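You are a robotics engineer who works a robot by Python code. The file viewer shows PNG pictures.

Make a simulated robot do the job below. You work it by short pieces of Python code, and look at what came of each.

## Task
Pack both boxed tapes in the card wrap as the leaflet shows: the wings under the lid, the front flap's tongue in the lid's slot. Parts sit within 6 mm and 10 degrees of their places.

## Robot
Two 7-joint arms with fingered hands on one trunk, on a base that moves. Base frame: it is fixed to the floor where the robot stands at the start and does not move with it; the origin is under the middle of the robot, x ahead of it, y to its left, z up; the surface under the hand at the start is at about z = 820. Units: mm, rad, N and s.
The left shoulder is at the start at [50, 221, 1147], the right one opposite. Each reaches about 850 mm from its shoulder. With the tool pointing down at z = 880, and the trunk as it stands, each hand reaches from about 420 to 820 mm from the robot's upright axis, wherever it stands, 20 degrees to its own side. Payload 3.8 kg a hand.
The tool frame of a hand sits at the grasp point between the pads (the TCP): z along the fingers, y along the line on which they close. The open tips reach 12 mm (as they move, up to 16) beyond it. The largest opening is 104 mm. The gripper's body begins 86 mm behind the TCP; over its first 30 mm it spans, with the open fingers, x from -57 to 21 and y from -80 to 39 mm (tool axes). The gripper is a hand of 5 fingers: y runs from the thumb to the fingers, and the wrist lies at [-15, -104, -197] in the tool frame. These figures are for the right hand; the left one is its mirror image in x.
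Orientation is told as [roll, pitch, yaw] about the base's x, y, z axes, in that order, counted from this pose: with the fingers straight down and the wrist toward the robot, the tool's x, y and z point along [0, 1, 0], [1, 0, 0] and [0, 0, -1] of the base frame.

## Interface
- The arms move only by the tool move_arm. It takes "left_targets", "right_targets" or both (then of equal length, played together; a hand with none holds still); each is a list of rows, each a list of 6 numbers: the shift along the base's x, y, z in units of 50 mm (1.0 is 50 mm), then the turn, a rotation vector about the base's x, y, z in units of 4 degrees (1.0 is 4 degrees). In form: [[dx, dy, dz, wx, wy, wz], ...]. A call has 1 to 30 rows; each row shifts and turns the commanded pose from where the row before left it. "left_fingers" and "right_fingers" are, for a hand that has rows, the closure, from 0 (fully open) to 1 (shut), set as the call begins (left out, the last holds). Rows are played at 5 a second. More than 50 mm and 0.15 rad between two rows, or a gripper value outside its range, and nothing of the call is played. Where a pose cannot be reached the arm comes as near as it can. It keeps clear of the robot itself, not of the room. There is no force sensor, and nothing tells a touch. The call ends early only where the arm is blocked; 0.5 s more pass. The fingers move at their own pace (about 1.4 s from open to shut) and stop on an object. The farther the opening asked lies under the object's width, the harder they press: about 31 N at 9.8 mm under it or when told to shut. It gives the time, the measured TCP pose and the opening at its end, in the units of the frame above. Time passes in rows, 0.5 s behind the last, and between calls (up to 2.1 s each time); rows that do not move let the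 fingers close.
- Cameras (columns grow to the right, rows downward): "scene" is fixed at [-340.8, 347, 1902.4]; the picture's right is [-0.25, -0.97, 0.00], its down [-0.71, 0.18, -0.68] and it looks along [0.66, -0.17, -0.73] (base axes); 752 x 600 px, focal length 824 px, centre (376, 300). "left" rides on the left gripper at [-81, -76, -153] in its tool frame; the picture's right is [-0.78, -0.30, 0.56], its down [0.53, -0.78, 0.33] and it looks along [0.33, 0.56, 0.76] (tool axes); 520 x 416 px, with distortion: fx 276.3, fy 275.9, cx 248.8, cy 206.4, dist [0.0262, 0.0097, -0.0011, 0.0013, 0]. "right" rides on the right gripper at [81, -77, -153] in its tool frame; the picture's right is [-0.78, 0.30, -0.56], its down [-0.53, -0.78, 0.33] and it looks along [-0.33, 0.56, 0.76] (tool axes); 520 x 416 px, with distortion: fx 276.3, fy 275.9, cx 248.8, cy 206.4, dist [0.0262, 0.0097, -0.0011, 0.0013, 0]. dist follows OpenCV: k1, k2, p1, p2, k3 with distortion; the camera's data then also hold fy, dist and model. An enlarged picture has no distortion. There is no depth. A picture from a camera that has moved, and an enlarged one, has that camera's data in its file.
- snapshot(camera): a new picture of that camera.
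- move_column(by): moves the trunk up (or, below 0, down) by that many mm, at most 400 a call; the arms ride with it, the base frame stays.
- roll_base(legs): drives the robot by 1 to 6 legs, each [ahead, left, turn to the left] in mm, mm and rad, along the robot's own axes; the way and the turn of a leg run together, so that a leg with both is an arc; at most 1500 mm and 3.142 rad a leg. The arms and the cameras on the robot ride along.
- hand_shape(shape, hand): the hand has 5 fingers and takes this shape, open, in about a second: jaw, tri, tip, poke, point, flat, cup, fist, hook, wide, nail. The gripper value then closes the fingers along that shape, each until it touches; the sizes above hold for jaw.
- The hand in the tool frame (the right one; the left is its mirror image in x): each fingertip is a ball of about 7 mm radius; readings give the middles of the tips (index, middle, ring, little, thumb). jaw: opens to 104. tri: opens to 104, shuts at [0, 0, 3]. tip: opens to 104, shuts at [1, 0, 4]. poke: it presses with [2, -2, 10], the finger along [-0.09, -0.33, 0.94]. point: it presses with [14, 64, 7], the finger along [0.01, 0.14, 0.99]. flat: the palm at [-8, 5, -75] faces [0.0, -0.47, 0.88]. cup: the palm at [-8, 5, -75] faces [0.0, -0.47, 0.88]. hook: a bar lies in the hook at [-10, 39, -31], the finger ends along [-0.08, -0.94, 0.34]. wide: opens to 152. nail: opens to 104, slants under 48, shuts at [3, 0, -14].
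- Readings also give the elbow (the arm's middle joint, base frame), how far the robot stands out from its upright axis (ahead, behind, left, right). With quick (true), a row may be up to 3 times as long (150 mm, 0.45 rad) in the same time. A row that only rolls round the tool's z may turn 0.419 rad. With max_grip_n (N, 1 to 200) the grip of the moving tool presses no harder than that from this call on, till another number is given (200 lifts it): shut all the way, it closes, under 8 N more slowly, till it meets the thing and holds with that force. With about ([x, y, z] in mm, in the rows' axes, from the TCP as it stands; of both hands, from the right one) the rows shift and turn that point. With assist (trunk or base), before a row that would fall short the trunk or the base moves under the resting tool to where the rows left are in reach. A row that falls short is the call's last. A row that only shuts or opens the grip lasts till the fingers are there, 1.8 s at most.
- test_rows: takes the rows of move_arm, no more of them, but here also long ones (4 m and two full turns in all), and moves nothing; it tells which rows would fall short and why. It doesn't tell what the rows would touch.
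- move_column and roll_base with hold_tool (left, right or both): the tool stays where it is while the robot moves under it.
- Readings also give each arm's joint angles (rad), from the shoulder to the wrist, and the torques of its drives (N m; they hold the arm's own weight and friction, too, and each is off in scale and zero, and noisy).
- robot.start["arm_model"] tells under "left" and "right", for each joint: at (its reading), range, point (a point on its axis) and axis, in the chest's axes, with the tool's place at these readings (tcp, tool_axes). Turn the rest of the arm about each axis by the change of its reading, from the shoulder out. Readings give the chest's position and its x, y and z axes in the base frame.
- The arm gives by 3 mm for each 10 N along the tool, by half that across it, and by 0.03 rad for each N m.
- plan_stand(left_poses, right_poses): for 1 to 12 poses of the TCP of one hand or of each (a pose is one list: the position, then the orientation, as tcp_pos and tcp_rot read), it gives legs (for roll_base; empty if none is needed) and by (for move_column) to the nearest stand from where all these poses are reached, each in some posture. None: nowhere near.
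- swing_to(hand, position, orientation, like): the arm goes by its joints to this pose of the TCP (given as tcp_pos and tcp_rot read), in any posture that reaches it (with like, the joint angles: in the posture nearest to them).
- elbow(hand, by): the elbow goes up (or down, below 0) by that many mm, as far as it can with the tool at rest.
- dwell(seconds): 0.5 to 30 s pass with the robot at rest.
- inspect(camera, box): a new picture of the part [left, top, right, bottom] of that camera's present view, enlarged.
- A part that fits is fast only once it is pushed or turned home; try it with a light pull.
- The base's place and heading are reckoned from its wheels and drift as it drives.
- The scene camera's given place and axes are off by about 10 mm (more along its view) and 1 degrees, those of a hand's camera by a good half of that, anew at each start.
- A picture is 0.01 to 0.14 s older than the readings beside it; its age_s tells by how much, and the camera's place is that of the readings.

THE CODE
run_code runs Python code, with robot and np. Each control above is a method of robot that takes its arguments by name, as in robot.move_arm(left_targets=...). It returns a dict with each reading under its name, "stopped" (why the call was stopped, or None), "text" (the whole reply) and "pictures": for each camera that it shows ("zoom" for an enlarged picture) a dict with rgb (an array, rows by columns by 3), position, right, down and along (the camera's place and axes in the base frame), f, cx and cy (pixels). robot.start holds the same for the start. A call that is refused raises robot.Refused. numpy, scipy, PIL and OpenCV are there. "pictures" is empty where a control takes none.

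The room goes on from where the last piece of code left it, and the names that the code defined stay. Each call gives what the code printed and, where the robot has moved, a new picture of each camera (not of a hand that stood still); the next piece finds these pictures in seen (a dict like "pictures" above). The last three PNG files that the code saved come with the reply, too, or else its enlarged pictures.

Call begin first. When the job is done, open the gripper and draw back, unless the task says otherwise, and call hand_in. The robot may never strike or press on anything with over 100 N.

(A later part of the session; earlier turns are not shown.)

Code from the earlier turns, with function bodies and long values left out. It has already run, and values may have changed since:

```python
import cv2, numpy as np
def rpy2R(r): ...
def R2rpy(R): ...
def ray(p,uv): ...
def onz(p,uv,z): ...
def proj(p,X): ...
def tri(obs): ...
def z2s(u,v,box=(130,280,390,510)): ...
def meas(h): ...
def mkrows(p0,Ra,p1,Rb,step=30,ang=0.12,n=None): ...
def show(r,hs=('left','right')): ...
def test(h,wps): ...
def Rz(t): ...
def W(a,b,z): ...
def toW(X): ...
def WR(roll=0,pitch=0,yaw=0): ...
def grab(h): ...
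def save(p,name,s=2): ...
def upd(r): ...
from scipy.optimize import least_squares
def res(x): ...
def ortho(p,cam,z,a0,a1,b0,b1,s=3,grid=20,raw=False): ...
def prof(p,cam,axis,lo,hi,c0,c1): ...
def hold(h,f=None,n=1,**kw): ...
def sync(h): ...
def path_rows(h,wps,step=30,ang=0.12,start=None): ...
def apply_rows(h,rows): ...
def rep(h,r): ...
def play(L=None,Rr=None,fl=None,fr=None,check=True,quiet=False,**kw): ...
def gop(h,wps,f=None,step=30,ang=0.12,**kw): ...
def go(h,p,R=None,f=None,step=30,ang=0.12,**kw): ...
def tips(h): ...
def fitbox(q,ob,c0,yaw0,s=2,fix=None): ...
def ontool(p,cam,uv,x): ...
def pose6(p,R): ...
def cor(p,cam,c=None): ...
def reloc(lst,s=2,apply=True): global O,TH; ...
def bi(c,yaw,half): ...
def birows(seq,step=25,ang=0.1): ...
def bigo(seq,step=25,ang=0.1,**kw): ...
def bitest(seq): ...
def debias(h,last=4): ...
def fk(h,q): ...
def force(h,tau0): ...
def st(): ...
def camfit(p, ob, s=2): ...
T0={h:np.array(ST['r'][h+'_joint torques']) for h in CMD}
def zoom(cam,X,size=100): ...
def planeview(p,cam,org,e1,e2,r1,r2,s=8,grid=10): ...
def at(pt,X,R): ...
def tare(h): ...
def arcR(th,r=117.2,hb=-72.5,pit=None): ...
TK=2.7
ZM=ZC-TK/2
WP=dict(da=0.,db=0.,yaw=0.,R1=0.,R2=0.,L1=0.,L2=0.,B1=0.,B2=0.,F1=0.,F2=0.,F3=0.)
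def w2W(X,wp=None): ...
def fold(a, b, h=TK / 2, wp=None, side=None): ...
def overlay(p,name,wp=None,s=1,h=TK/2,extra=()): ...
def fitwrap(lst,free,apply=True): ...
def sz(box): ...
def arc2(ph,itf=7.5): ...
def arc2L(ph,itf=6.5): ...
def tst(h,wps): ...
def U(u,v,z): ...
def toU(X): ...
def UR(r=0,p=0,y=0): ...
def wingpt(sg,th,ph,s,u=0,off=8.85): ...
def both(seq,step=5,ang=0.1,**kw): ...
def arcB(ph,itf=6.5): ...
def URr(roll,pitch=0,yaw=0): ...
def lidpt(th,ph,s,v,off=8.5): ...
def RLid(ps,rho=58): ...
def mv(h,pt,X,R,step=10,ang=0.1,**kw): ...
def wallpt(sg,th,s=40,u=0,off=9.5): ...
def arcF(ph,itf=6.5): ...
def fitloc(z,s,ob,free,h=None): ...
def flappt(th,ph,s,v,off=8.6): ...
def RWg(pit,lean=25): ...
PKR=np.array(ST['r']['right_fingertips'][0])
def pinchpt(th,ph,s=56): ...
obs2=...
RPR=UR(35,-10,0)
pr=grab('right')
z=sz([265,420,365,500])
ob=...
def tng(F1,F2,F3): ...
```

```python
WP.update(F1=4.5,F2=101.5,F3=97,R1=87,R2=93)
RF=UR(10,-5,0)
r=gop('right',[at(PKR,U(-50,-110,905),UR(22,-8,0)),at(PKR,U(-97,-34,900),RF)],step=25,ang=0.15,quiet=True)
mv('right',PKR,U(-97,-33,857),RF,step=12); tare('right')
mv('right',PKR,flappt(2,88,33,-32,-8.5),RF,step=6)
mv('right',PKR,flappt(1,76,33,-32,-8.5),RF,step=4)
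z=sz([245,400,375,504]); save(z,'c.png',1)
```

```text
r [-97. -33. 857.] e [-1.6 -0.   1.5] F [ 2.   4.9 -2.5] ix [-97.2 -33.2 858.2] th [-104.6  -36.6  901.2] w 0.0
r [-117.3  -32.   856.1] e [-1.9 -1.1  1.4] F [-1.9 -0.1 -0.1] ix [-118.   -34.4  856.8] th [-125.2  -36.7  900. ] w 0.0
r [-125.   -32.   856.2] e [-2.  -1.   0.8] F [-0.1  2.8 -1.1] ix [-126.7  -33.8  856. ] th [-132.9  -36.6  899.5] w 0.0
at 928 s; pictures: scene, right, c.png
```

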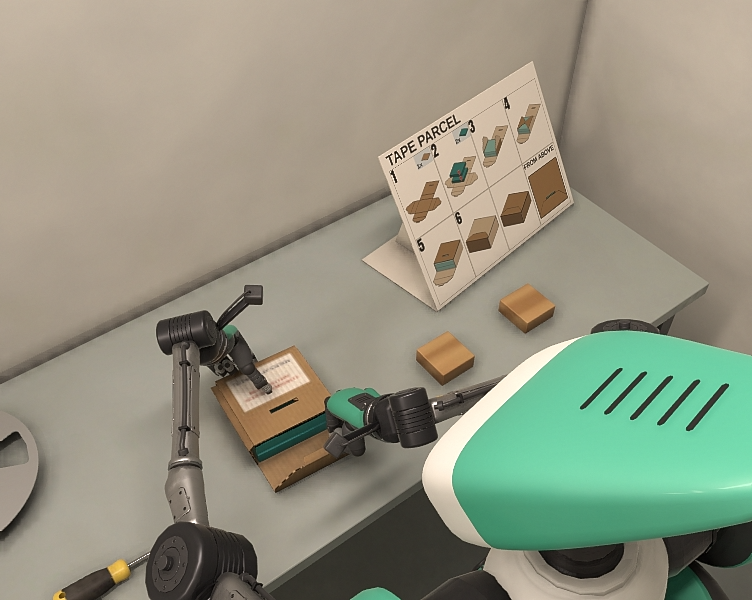

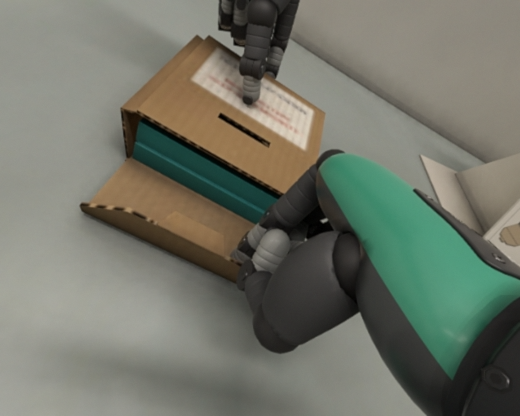

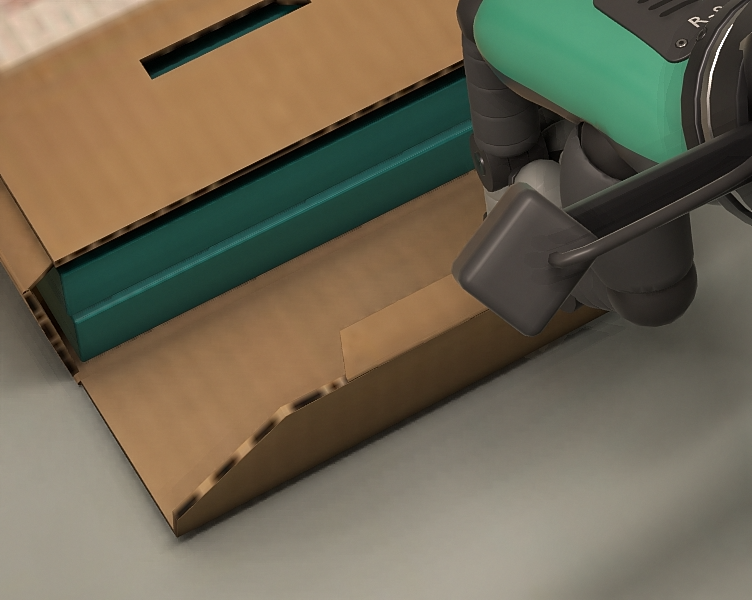

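```python
o=fitloc(z,1,{'f_c-':(286,415),'f_cL2-':(178,538),'f_d-':(176,518),'t_c-':(341,331)},['F1','F2','F3'])
RQ=UR(10,-28,0)
r=gop('right',[at(PKR,U(-100,-33,858),RF),at(PKR,U(-100,-36,892),RF),at(PKR,U(-160,-20,892),RQ)],step=15,ang=0.15,quiet=True)
mv('right',PKR,U(-155,0,850),RQ,step=15)
pr=grab('right'); save(pr,'b.png',2)
z=sz([245,400,375,504]); save(z,'c.png',1)
```

```text
{'F1': 2.8, 'F2': 77.1, 'F3': 95.0} res mm [-0.6  0.7 -1.  -0.4 -0.2  0.2 -0.5 -0.1]
r [-155.   -0.  850.] e [-1.3 -0.8  1.5] F [-3.8  0.7  0.7] ix [-155.    -0.3  852. ] th [-178.4   -4.1  888.4] w 0.0
at 932 s; pictures: scene, right, b.png, c.png
```

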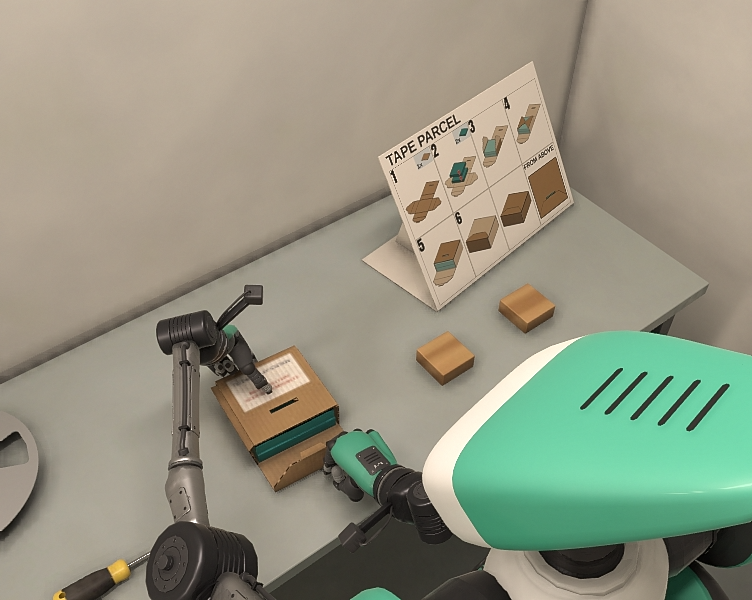

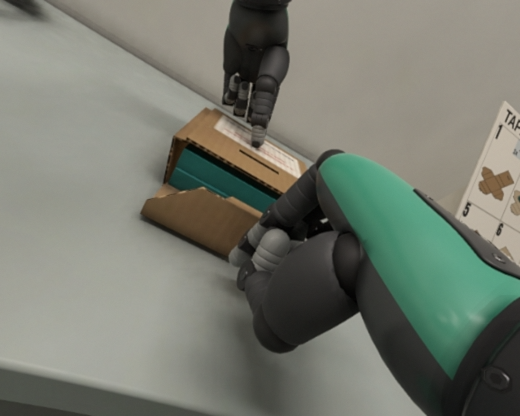

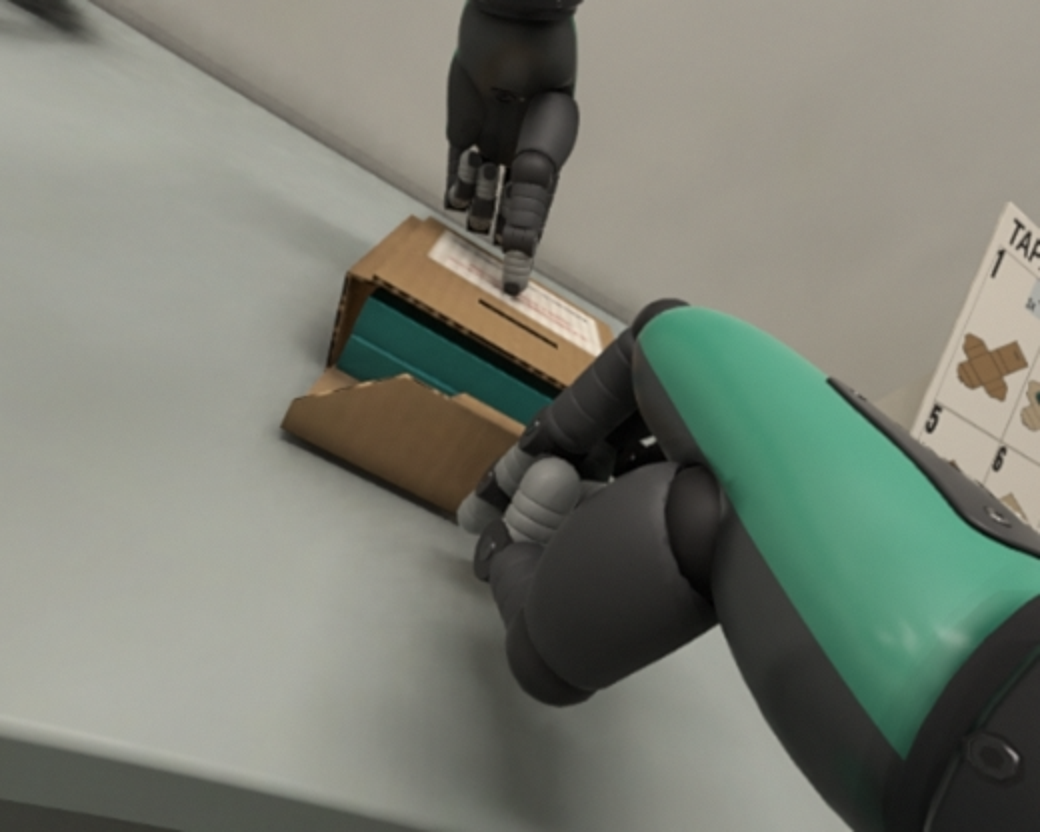

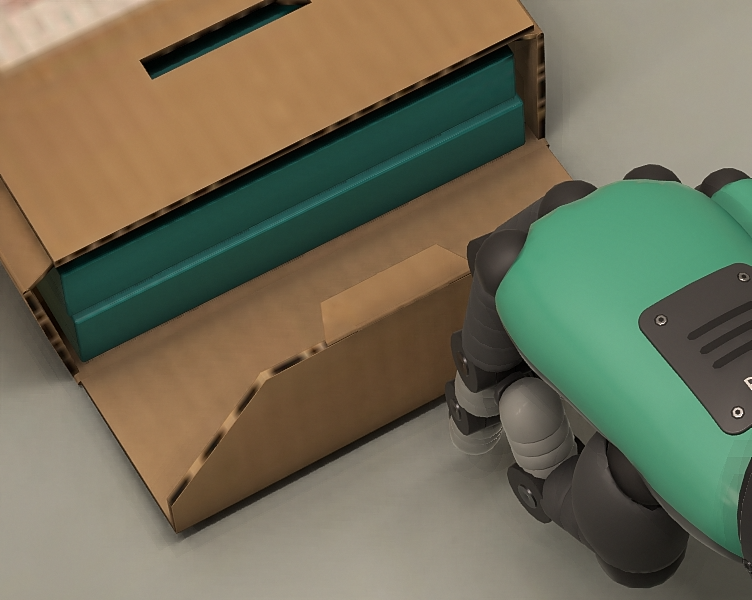

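```python
o=fitloc(z,1,{'f_c-':(267,380),'f_cL2-':(177,533),'f_d-':(172,504),'t_c-':(321,302),'t_b-':(437,245),'bNL':(80,379),'bNR':(544,143),'lidL-':(54,261),'lidR-':(535,24)},['F1','F2','F3','B1','B2'])
def crpt(th,beta,off=8.0,v=0):
    # ball centre at distance off from the wall/flap crease, direction beta (deg, 0 = toward robot, + = upward)
    t=np.radians(th); b=np.radians(beta)
    return U(-(70.75+55.1*np.cos(t)+off*np.cos(b)),v,ZM+55.1*np.sin(t)+off*np.sin(b))
for th,be in [(4,25),(10,15),(20,5),(30,0),(40,-8),(50,-12)]: print(th,toU(np.array(crpt(th,be))).round(1))
```

```text
{'F1': 5.0, 'F2': 88.1, 'F3': 95.0, 'B1': 91.4, 'B2': 87.3} res mm [-0.6  0.7 -1.  -0.6 -0.7  0.3 -0.1  0.2 -0.4 -0.2 -1.9 -1.4 -0.6 -1.7  0.1 -0.  -0.1  0. ]
4 [-133.    -0.   828.4]
10 [-132.7   -0.   832.8]
20 [-130.5   -0.   840.7]
30 [-126.5   -0.   848.7]
40 [-120.9   -0.   855.5]
50 [-114.    -0.   861.7]
at 932 s; pictures: none, as the robot has not moved
```

```python
WP.update(F1=4.5,F2=88.5,F3=96)
def tri2(obs,X0=(-170,0,870)):
    f=lambda X:np.concatenate([(proj(cor(p,p['hand']),W(*U(*X)))[0]-np.array(uv)/s)*np.linalg.norm(W(*U(*X))-cor(p,p['hand'])['position'])/cor(p,p['hand'])['f'] for p,s,uv in obs])
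    so=least_squares(f,X0); print(so.x.round(1),so.fun.round(1)); return so.x
tri2([(pr,2,(478,514)),(z,1,(474,430))])
tri2([(pr,2,(490,549)),(z,1,(523,492))])
tri2([(pr,2,(560,660)),(z,1,(640,548))])
tri2([(pr,2,(486,484)),(z,1,(455,410))])
tri2([(pr,2,(534,436)),(z,1,(463,358))])
```

```text
[-155.7   -2.7  851.5] [-0.3 -0.2  0.3 -0.1]
[-185.6   -1.1  865.9] [-0.9 -0.5  1.  -0.3]
[-221.8  -14.2  878.9] [-0.7 -1.2  1.6  0.5]
[-154.3    1.2  862.9] [-0.7 -0.3  0.7 -0.3]
[-156.6   -1.1  888.2] [-0.8 -0.4  0.8 -0.3]
at 932 s; pictures: none, as the robot has not moved
```

```python
RQ=UR(10,-36,0)
mv('right',PKR,U(-143,0,829),RQ,step=8,ang=0.1); tare('right')
for u_,z_ in [(-133,829),(-131,834),(-128.5,841),(-125,848)]:
    mv('right',PKR,U(u_,0,z_),RQ,step=3)
    print('   left F',force('left',T0['left']).round(1))
    if np.linalg.norm(force('right',T0['right']))>14: break
pr=grab('right'); save(pr,'b.png',2)
z=sz([235,390,365,494]); save(z,'c.png',1)
```

```text
r [-143.   -0.  829.] e [-0.5  0.   0.2] F [-5.3  0.5  0.5] ix [-142.4    0.6  829.9] th [-170.6   -3.3  862.6] w 0.0
r [-133.   -0.  829.] e [-1.2 -2.   1.7] F [ 3.  -2.1  0.1] ix [-135.1   -1.3  830.6] th [-161.    -5.5  864.1] w 0.0
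   left F [-1.2  0.4 -5.5]
r [-131.   -0.  834.] e [-2.1 -0.7  2.5] F [ 3.9 -2.1  0.3] ix [-135.7   -0.2  836.1] th [-160.4   -5.1  870.6] w 0.0
   left F [-1.2  0.7 -5.3]
r [-128.5   -0.   841. ] e [-2.9 -0.7  1.1] F [ 7.5  0.4 -0.8] ix [-130.9   -0.9  841.1] th [-159.1   -5.   876.2] w 0.0
   left F [-2.8  0.2 -5.2]
r [-125.   -0.  848.] e [-4.1 -1.   3. ] F [ 8.5  1.1 -0.3] ix [-128.2   -1.4  850.7] th [-156.8   -5.4  885.1] w 0.0
   left F [-3.8  0.8 -5.2]
at 937 s; pictures: scene, right, b.png, c.png
```

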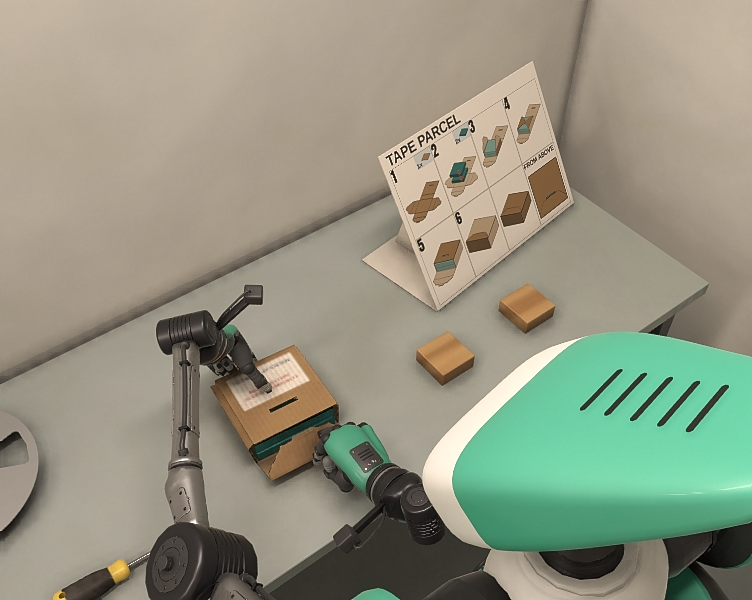

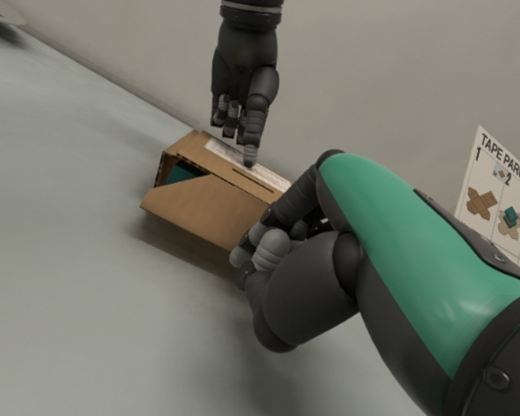

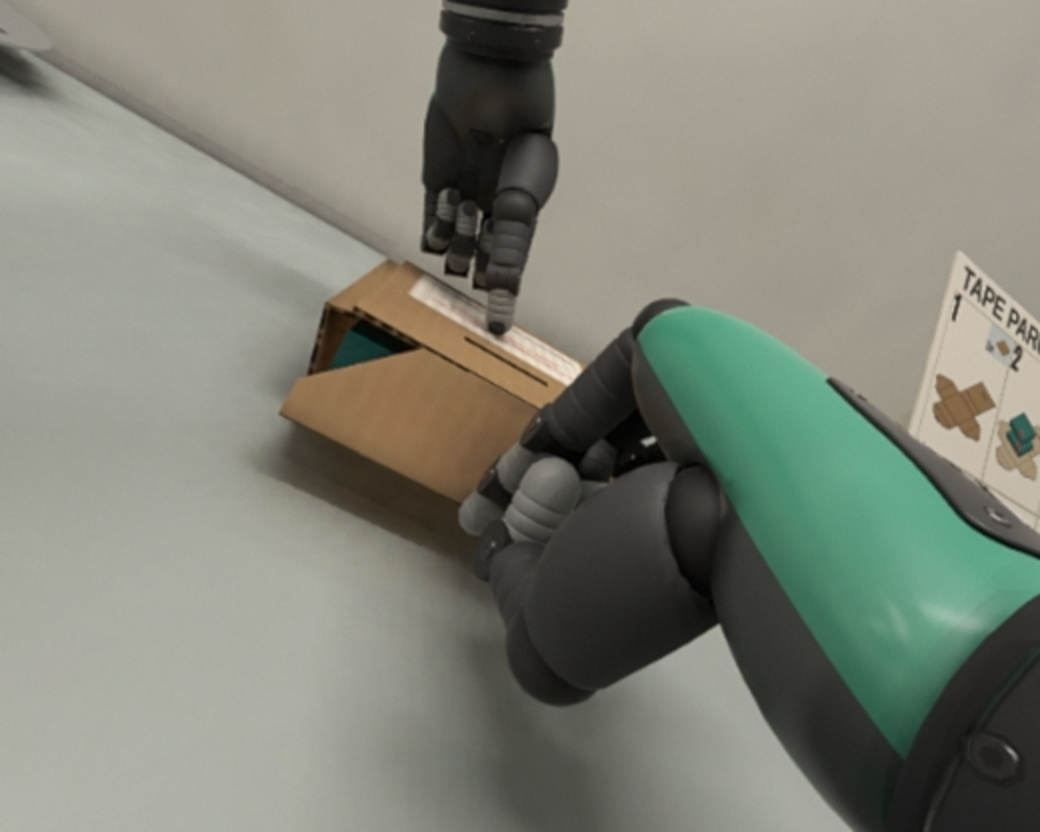

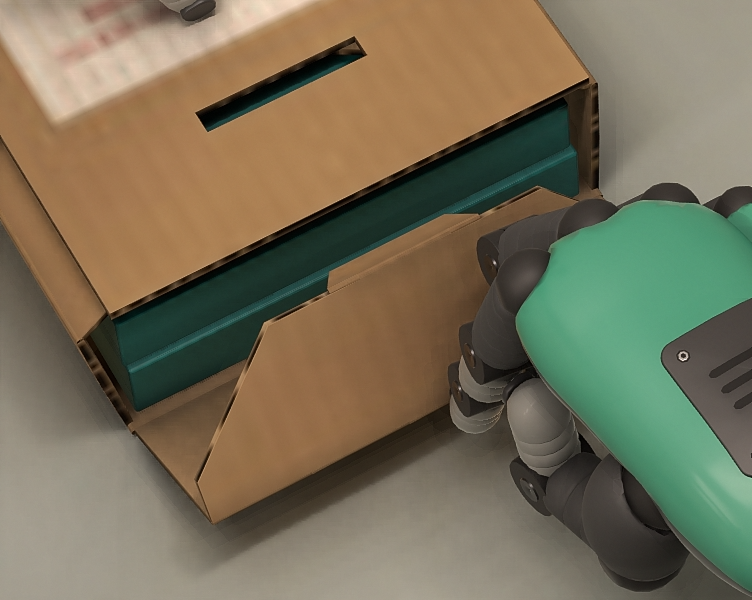

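```python
WP.update(F1=28,F2=90)
ob={'f_c-':(268,324),'f_b-':(540,188),'f_cL2-':(212,524),'f_d-':(199,485),'t_c-':(329,274),'t_b-':(443,214),'bNL':(133,430),'bNR':(598,194),'lidL-':(108,314),'lidR-':(588,79)}
o=fitloc(z,1,ob,['F1','F2','F3','B1','B2','da','db','yaw'])
o=fitloc(z,1,ob,['F1','F2','F3','B1','B2'])
print(tng(o['F1'],o['F2'],o['F3']).round(1))
```

```text
{'F1': 27.9, 'F2': 99.1, 'F3': 95.7, 'B1': 87.9, 'B2': 91.8, 'da': -18.0, 'db': -18.0, 'yaw': -5.0} res mm [-0.6  0.6  0.3 -0.   0.3 -0.1 -0.2 -0.4 -0.1 -0.4  0.   0.4 -0.3  0.2  0.5 -0.3  0.2  0.2 -0.2 -0.2]
{'F1': 28.4, 'F2': 97.5, 'F3': 96.2, 'B1': 88.4, 'B2': 90.8} res mm [-0.7  0.7  0.3  0.2 -0.1 -0.1 -0.5 -0.4 -0.2 -0.4 -0.   0.4 -0.6  0.4  0.4  0.2  0.1  0.2 -0.1 -0.2]
[[ -70.8  821.2]
 [-119.2  847.4]
 [ -94.7  881.1]
 [ -85.5  872.7]]
at 937 s; pictures: none, as the robot has not moved
```

```python
for u_,z_ in [(-123,853),(-119.5,857.5)]:
    mv('right',PKR,U(u_,0,z_),RQ,step=3)
z=sz([235,390,365,494]); save(z,'c.png',1)
zl=zoom('left',U(-60,-10,875),200); save(zl,'a.png',1)
```

```text
r [-123.    0.  853.] e [-1.5 -2.1  0.3] F [ 6.2 -1.5  0.9] ix [-122.4   -2.2  853.6] th [-152.    -6.4  887.4] w 0.0
r [-119.5   -0.   857.5] e [-1.7 -0.5  1.3] F [ 7.9 -1.1  0.1] ix [-120.3   -1.1  859. ] th [-148.9   -4.7  892.9] w 0.0
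at 939 s; pictures: scene, right, c.png, a.png
```

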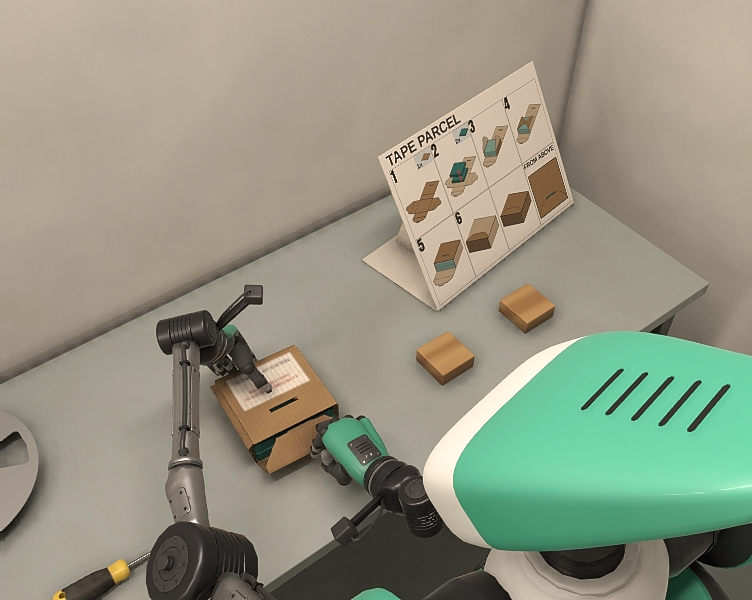

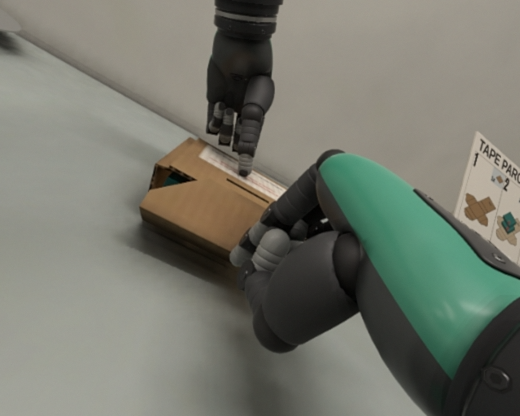

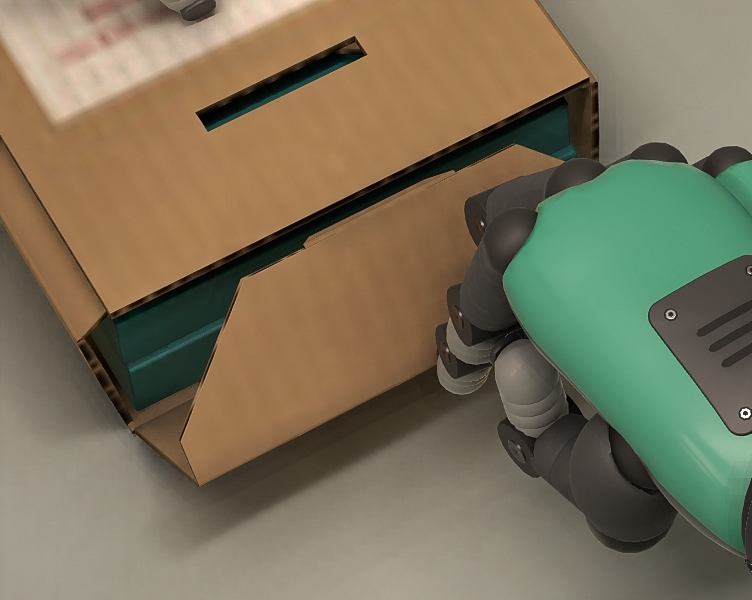

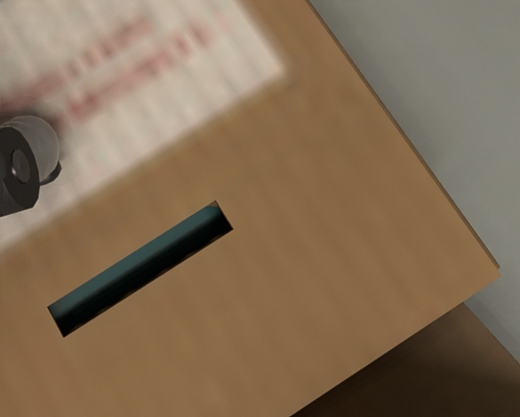

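```python
WP.update(F1=40,F2=97)
ob={'f_c-':(243,279),'f_b-':(515,145),'f_cL2-':(198,487),'f_d-':(182,441),'t_c-':(308,237),'bNL':(133,430),'lidL-':(108,314),'lidR-':(588,79)}
o=fitloc(z,1,ob,['F1','F2','F3','B1','B2'])
print(tng(o['F1'],o['F2'],o['F3']).round(1))
zr=zoom('right',U(-85,50,870),110); save(zr,'b.png',2)
overlay(zr,'a.png',wp=o,s=2,h=-TK/2)
```

```text
{'F1': 40.2, 'F2': 97.2, 'F3': 94.7, 'B1': 88.4, 'B2': 90.8} res mm [-0.5  0.8  0.4  0.1 -0.4 -0.7 -0.7  0.3 -0.1  0.  -0.6  0.4  0.1  0.2 -0.1 -0.2]
[[ -70.8  821.2]
 [-112.8  856.7]
 [ -82.2  885. ]
 [ -74.5  875.1]]
at 939 s; pictures: b.png, a.png
```

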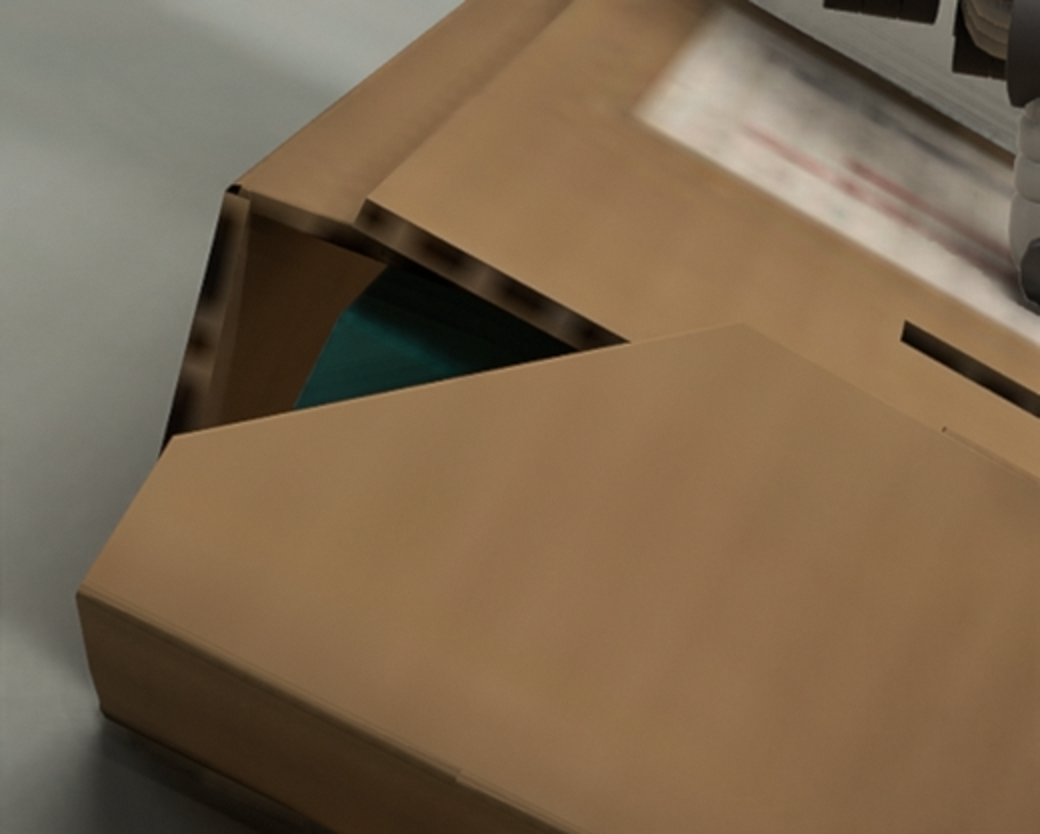

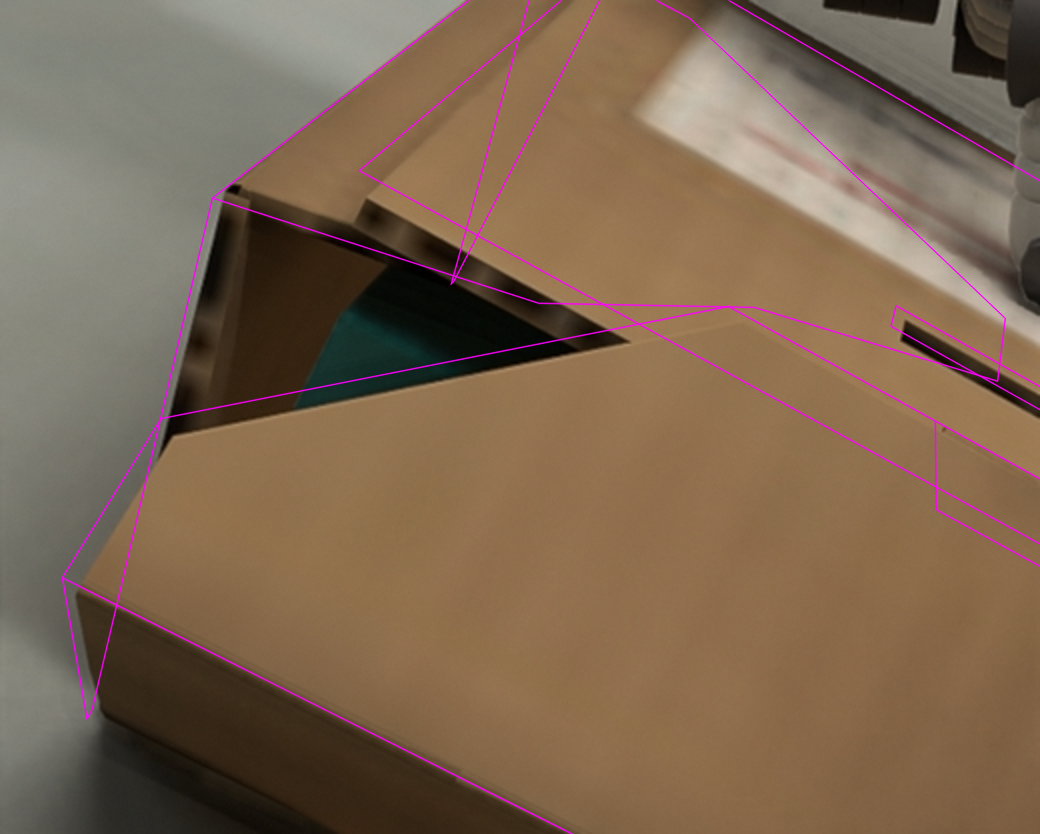

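```python
a=tri2([(zr,2,(366,199)),(z,1,(108,314))],(-68,70,873))
b=tri2([(zr,2,(742,323)),(z,1,(243,279))],(-82,40,885))
c=tri2([(zr,2,(82,590)),(z,1,(198,485))],(-112,70,857))
d=tri2([(zr,2,(175,436)),(z,1,(182,441))],(-104,70,866))
e=tri2([(zr,2,(236,188)),(z,1,(80,343))],(-69,80,869))
print('flap dir',np.degrees(np.arctan2(b[2]-c[2],-(b[0]-c[0]))), np.hypot(b[2]-c[2],b[0]-c[0]))
```

```text
[-65.4  70.5 872.8] [-0.4 -0.   0.3 -0.3]
[-81.8  38.9 884.8] [-0.3 -0.1  0.2 -0.2]
[-111.7   70.1  854.3] [-0.1  0.   0.1 -0.1]
[-104.3   69.9  864.5] [ 0.  0. -0.  0.]
[-67.   79.8 868.8] [-0.2 -0.   0.2 -0.2]
flap dir 134.52383801815608 42.75132328457902
at 939 s; pictures: none, as the robot has not moved
```

```python
for u_,z_ in [(-115.5,862),(-109,866.5)]:
    mv('right',PKR,U(u_,0,z_),RQ,step=2)
z=sz([235,390,365,494]); save(z,'c.png',1)
zl=zoom('left',U(-60,-10,875),200); save(zl,'a.png',1)
zr=zoom('right',U(-75,40,870),130); save(zr,'b.png',2)
```

```text
r [-115.5   -0.   862. ] e [-2.6 -1.   1.4] F [ 7.6  1.6 -0.2] ix [-118.3   -0.6  863.6] th [-145.7   -5.2  897.5] w 0.0
r [-109.    -0.   866.5] e [-1.7  0.   1.3] F [ 5.3  0.6 -1. ] ix [-112.4    0.6  866.6] th [-138.7   -3.6  900.6] w 0.0
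at 942 s; pictures: scene, right, c.png, a.png, b.png
```

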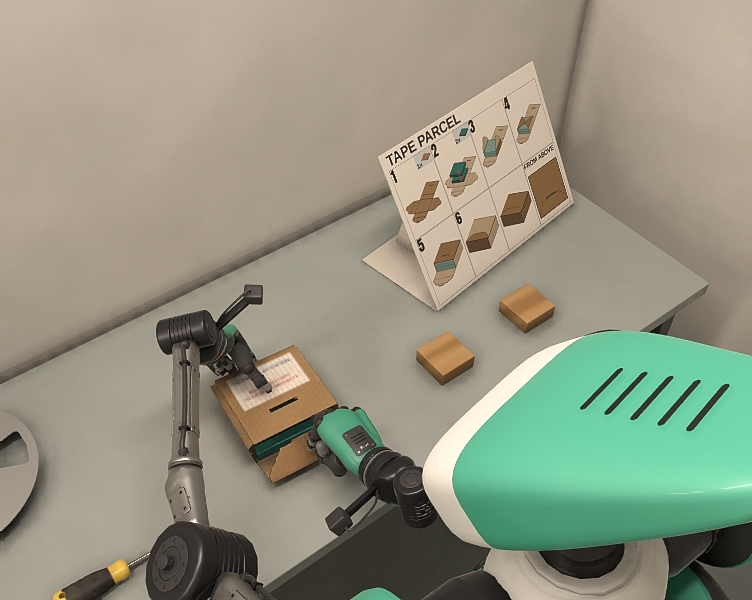

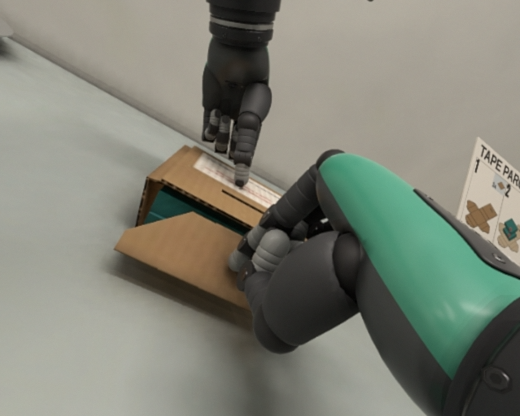

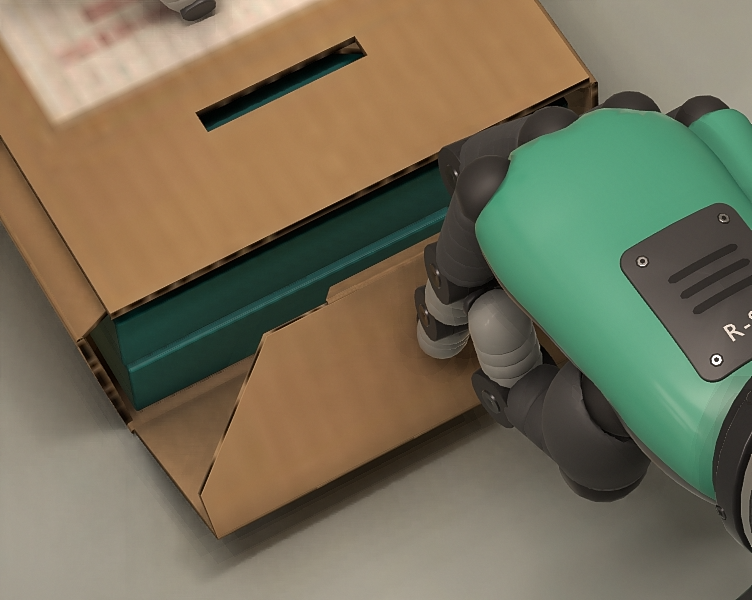

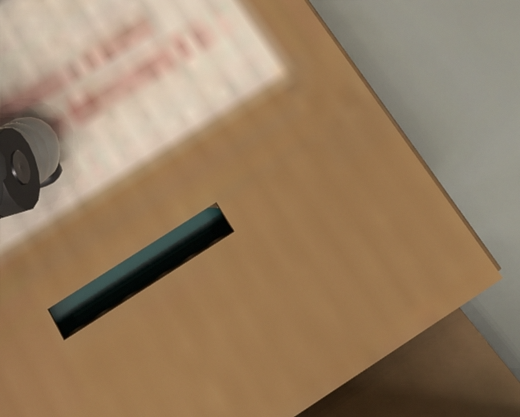

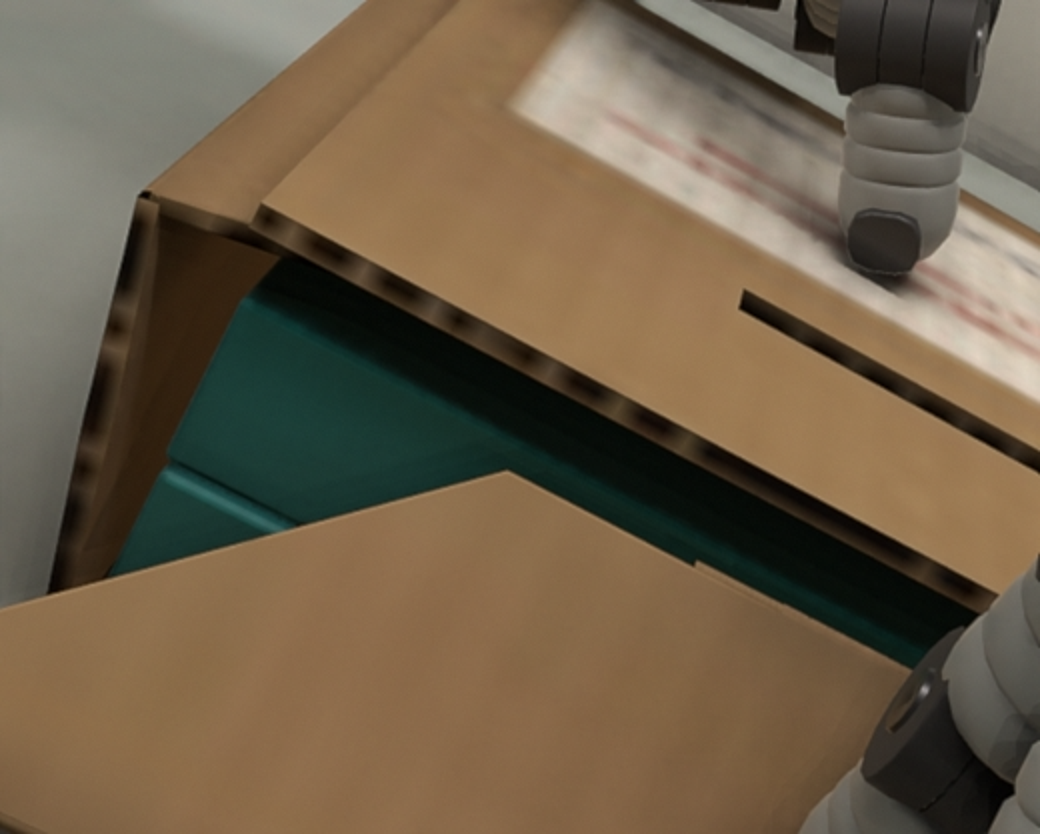

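```python
o=fitloc(z,1,{'f_c-':(263,334),'f_cL2-':(218,540),'f_d-':(202,497),'t_c-':(329,288)},['F1','F2','F3'])
mv('right',PKR,U(-150,0,868),RQ,step=20)
z=sz([235,390,365,494]); save(z,'c.png',1)
```

```text
{'F1': 23.3, 'F2': 111.0, 'F3': 94.0} res mm [ 0.1  0.8 -0.4 -0.5 -0.5 -0.1 -0.3  0.1]
r [-150.   -0.  868.] e [-0.5 -0.4 -0.8] F [ 2.6  1.4 -1.8] ix [-148.3   -0.7  867.9] th [-177.8   -4.9  901.1] w 0.0
at 943 s; pictures: scene, right, c.png
```

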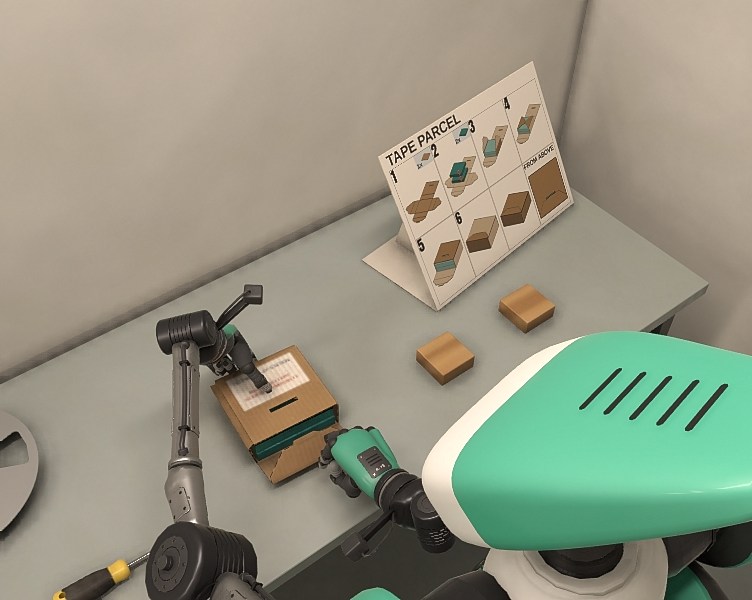

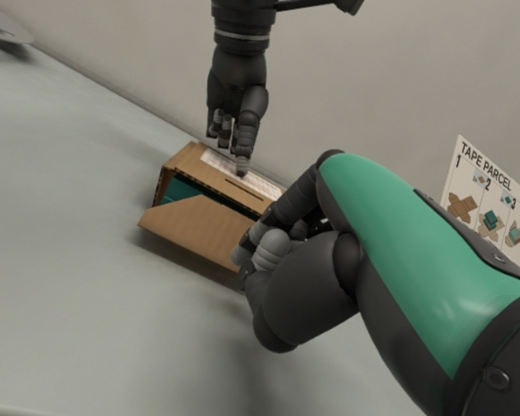

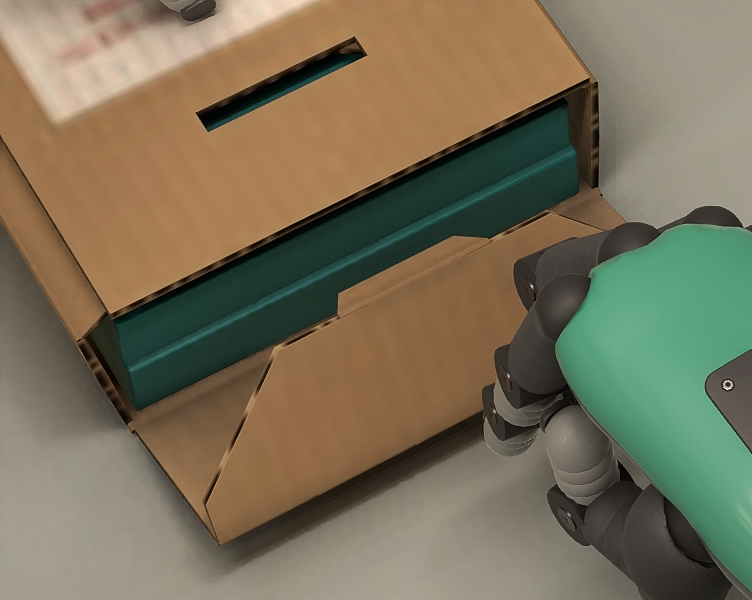

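```python
o=fitloc(z,1,{'f_c-':(279,347),'f_b-':(551,213),'f_cL2-':(221,545),'f_d-':(206,507),'t_c-':(339,293),'t_b-':(452,236)},['F1','F2','F3'])
print(tng(o['F1'],o['F2'],o['F3']).round(1))
WP.update(F1=o['F1'],F2=o['F2'],F3=o['F3'])
# poke-hand key points in the tool frame (from the triangulation made at RQ=UR(10,-28,0), tip at (-155.7,-2.7,851.5))
R28=UR(10,-28,0)
def toolvec(dU,R): return R.T@(W(*U(*dU))-W(*U(0,0,0)))
KP={k:(PKR+toolvec(np.array(v)-[-155.7,-2.7,851.5],R28),r) for k,v,r in [('tip',[-155.7,-2.7,851.5],7),('DIP',[-154.3,-2,862.9],8.5),('PIP',[-156.6,-5,888.2],9.5),('thIP',[-185.6,-4,865.9],10),('thMCP',[-221.8,-14.2,878.9],20)]}
KP['little']=(np.array([-48,10,-50.]),10); KP['mid']=(np.array([-8,25,-35.]),10); KP['wrist']=(np.array([-15,-104,-197.]),45); KP['cam']=(np.array([81,-77,-153.]),25)
def kp(R,X=(0,0,0)):
    for k,(q,r) in KP.items():
        d=toU(toW(W(*U(*X))+R@(q-PKR))); print(' ',k,np.round(d,1),'bottom',round(d[2]-r,1))
print({k:v[0].round(1).tolist() for k,v in KP.items()})
kp(UR(10,-36,0),(-125,0,830))
```

```text
{'F1': 21.5, 'F2': 100.5, 'F3': 95.8} res mm [-0.7  1.1  0.2 -0.1 -0.6 -0.2 -0.2 -0.4 -0.3  0.1  0.   0. ]
[[ -70.8  821.2]
 [-122.   841.4]
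 [ -99.9  876.7]
 [ -90.   869. ]]
{'tip': [2.1, -0.9, 2.4], 'DIP': [4.4, 5.7, -6.7], 'PIP': [5.5, 15.5, -30.3], 'thIP': [5.5, -20.5, -24.2], 'thMCP': [0.4, -46.4, -54.0], 'little': [-48.0, 10.0, -50.0], 'mid': [-8.0, 25.0, -35.0], 'wrist': [-15.0, -104.0, -197.0], 'cam': [81.0, -77.0, -153.0]}
  tip [-125.   -0.  830.] bottom 823.0
  DIP [-125.2    0.7  841.5] bottom 833.0
  PIP [-131.    -2.3  866.2] bottom 856.7
  thIP [-156.6   -1.3  840.1] bottom 830.1
  thMCP [-194.3  -11.5  847.9] bottom 827.9
  little [-141.4  -58.4  871.1] bottom 861.1
  mid [-124.7  -16.4  873.6] bottom 863.6
  wrist [-322.1  -51.5  925.9] bottom 880.9
  cam [-284.6   50.7  920.2] bottom 895.2
at 943 s; pictures: none, as the robot has not moved
```

```python
RF=UR(10,-3,0)
r=gop('right',[at(PKR,U(-140,-20,905),UR(10,-20,0)),at(PKR,U(-85,-35,905),RF)],step=20,ang=0.15,quiet=True)
mv('right',PKR,U(-85,-35,880),RF,step=12)
mv('right',PKR,U(-91,-34,861),RF,step=8); tare('right')
mv('right',PKR,U(-114,-33,862),RF,step=6)
z=sz([235,390,365,494]); save(z,'c.png',1)
```

```text
r [-85. -35. 880.] e [ 0.5 -2.7  0.1] F [ 6.1 -0.2  1.9] ix [-82.1 -38.  879.5] th [-88.6 -42.2 923.4] w 0.0
r [-91. -34. 861.] e [-1.2 -0.4  1.4] F [ 3.4 -1.   1.9] ix [-89.9 -34.8 861.8] th [-96.5 -39.1 905.7] w 0.0
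r [-114.  -33.  862.] e [-0.4 -0.9 -0. ] F [-0.4 -0.8  0.4] ix [-112.   -34.2  861.4] th [-118.7  -38.3  905.3] w 0.0
at 948 s; pictures: scene, right, c.png
```

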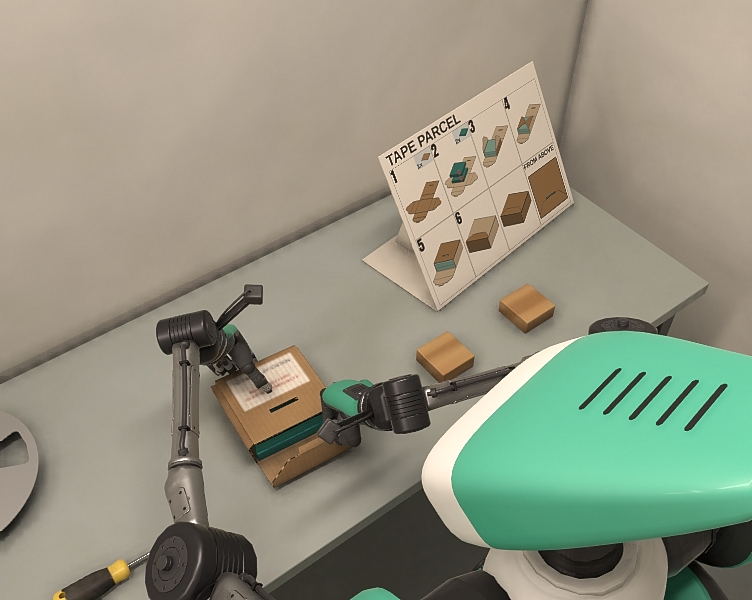

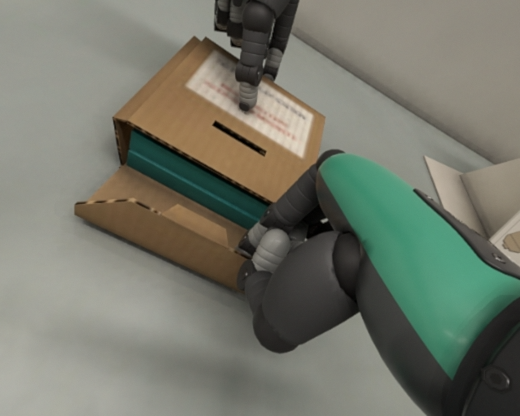

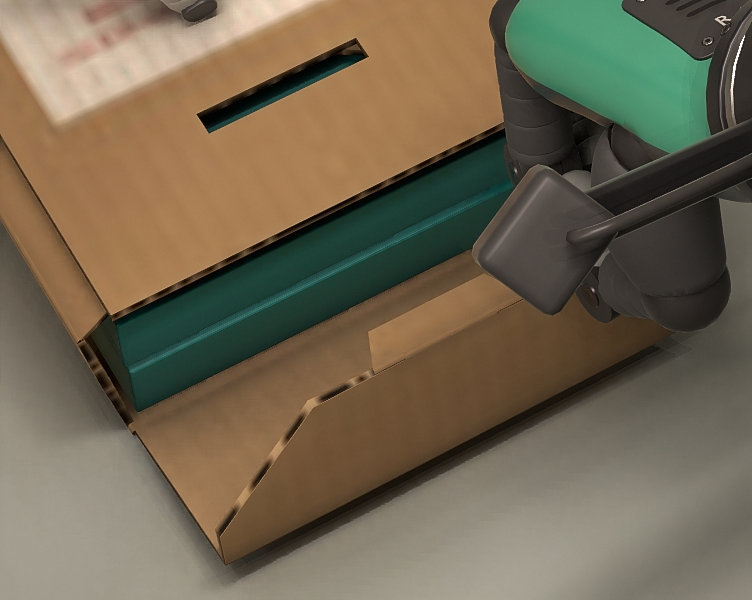

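```python
o=fitloc(z,1,{'f_c-':(316,406),'f_cL2-':(226,565),'f_d-':(221,537),'t_c-':(369,332)},['F1','F2','F3'])
```

```text
{'F1': 15.0, 'F2': 81.4, 'F3': 97.2} res mm [-0.9  0.7 -0.3 -0.2 -0.4 -0.2  0.  -0. ]
at 948 s; pictures: none, as the robot has not moved
```

```python
mv('right',PKR,U(-119.5,-33,863),RF,step=3)
z0=sz([235,390,365,494]); save(z0,'a.png',1)
r=gop('right',[at(PKR,U(-98,-33,863),RF),at(PKR,U(-98,-36,900),RF),at(PKR,U(-160,-20,897),UR(10,-28,0))],step=15,ang=0.15,quiet=True)
mv('right',PKR,U(-150,0,845),RQ,step=15)
mv('right',PKR,U(-143,0,829),RQ,step=8); tare('right')
z=sz([235,390,365,494]); save(z,'c.png',1)
```

```text
r [-119.5  -33.   863. ] e [-0.9 -0.4 -0.9] F [-1.6 -0.8 -0.1] ix [-118.1  -33.7  861.5] th [-124.7  -37.9  905.4] w 0.0
r [-150.   -0.  845.] e [-0.1  0.3  1.3] F [-6.2 -1.9  0.3] ix [-151.2    1.2  845.8] th [-178.2   -3.2  879.9] w 0.0
r [-143.   -0.  829.] e [-0.6 -1.6  0.1] F [-5.2 -0.8 -0.2] ix [-144.4   -0.8  828.6] th [-171.4   -5.1  862.8] w 0.0
at 953 s; pictures: scene, right, a.png, c.png
```

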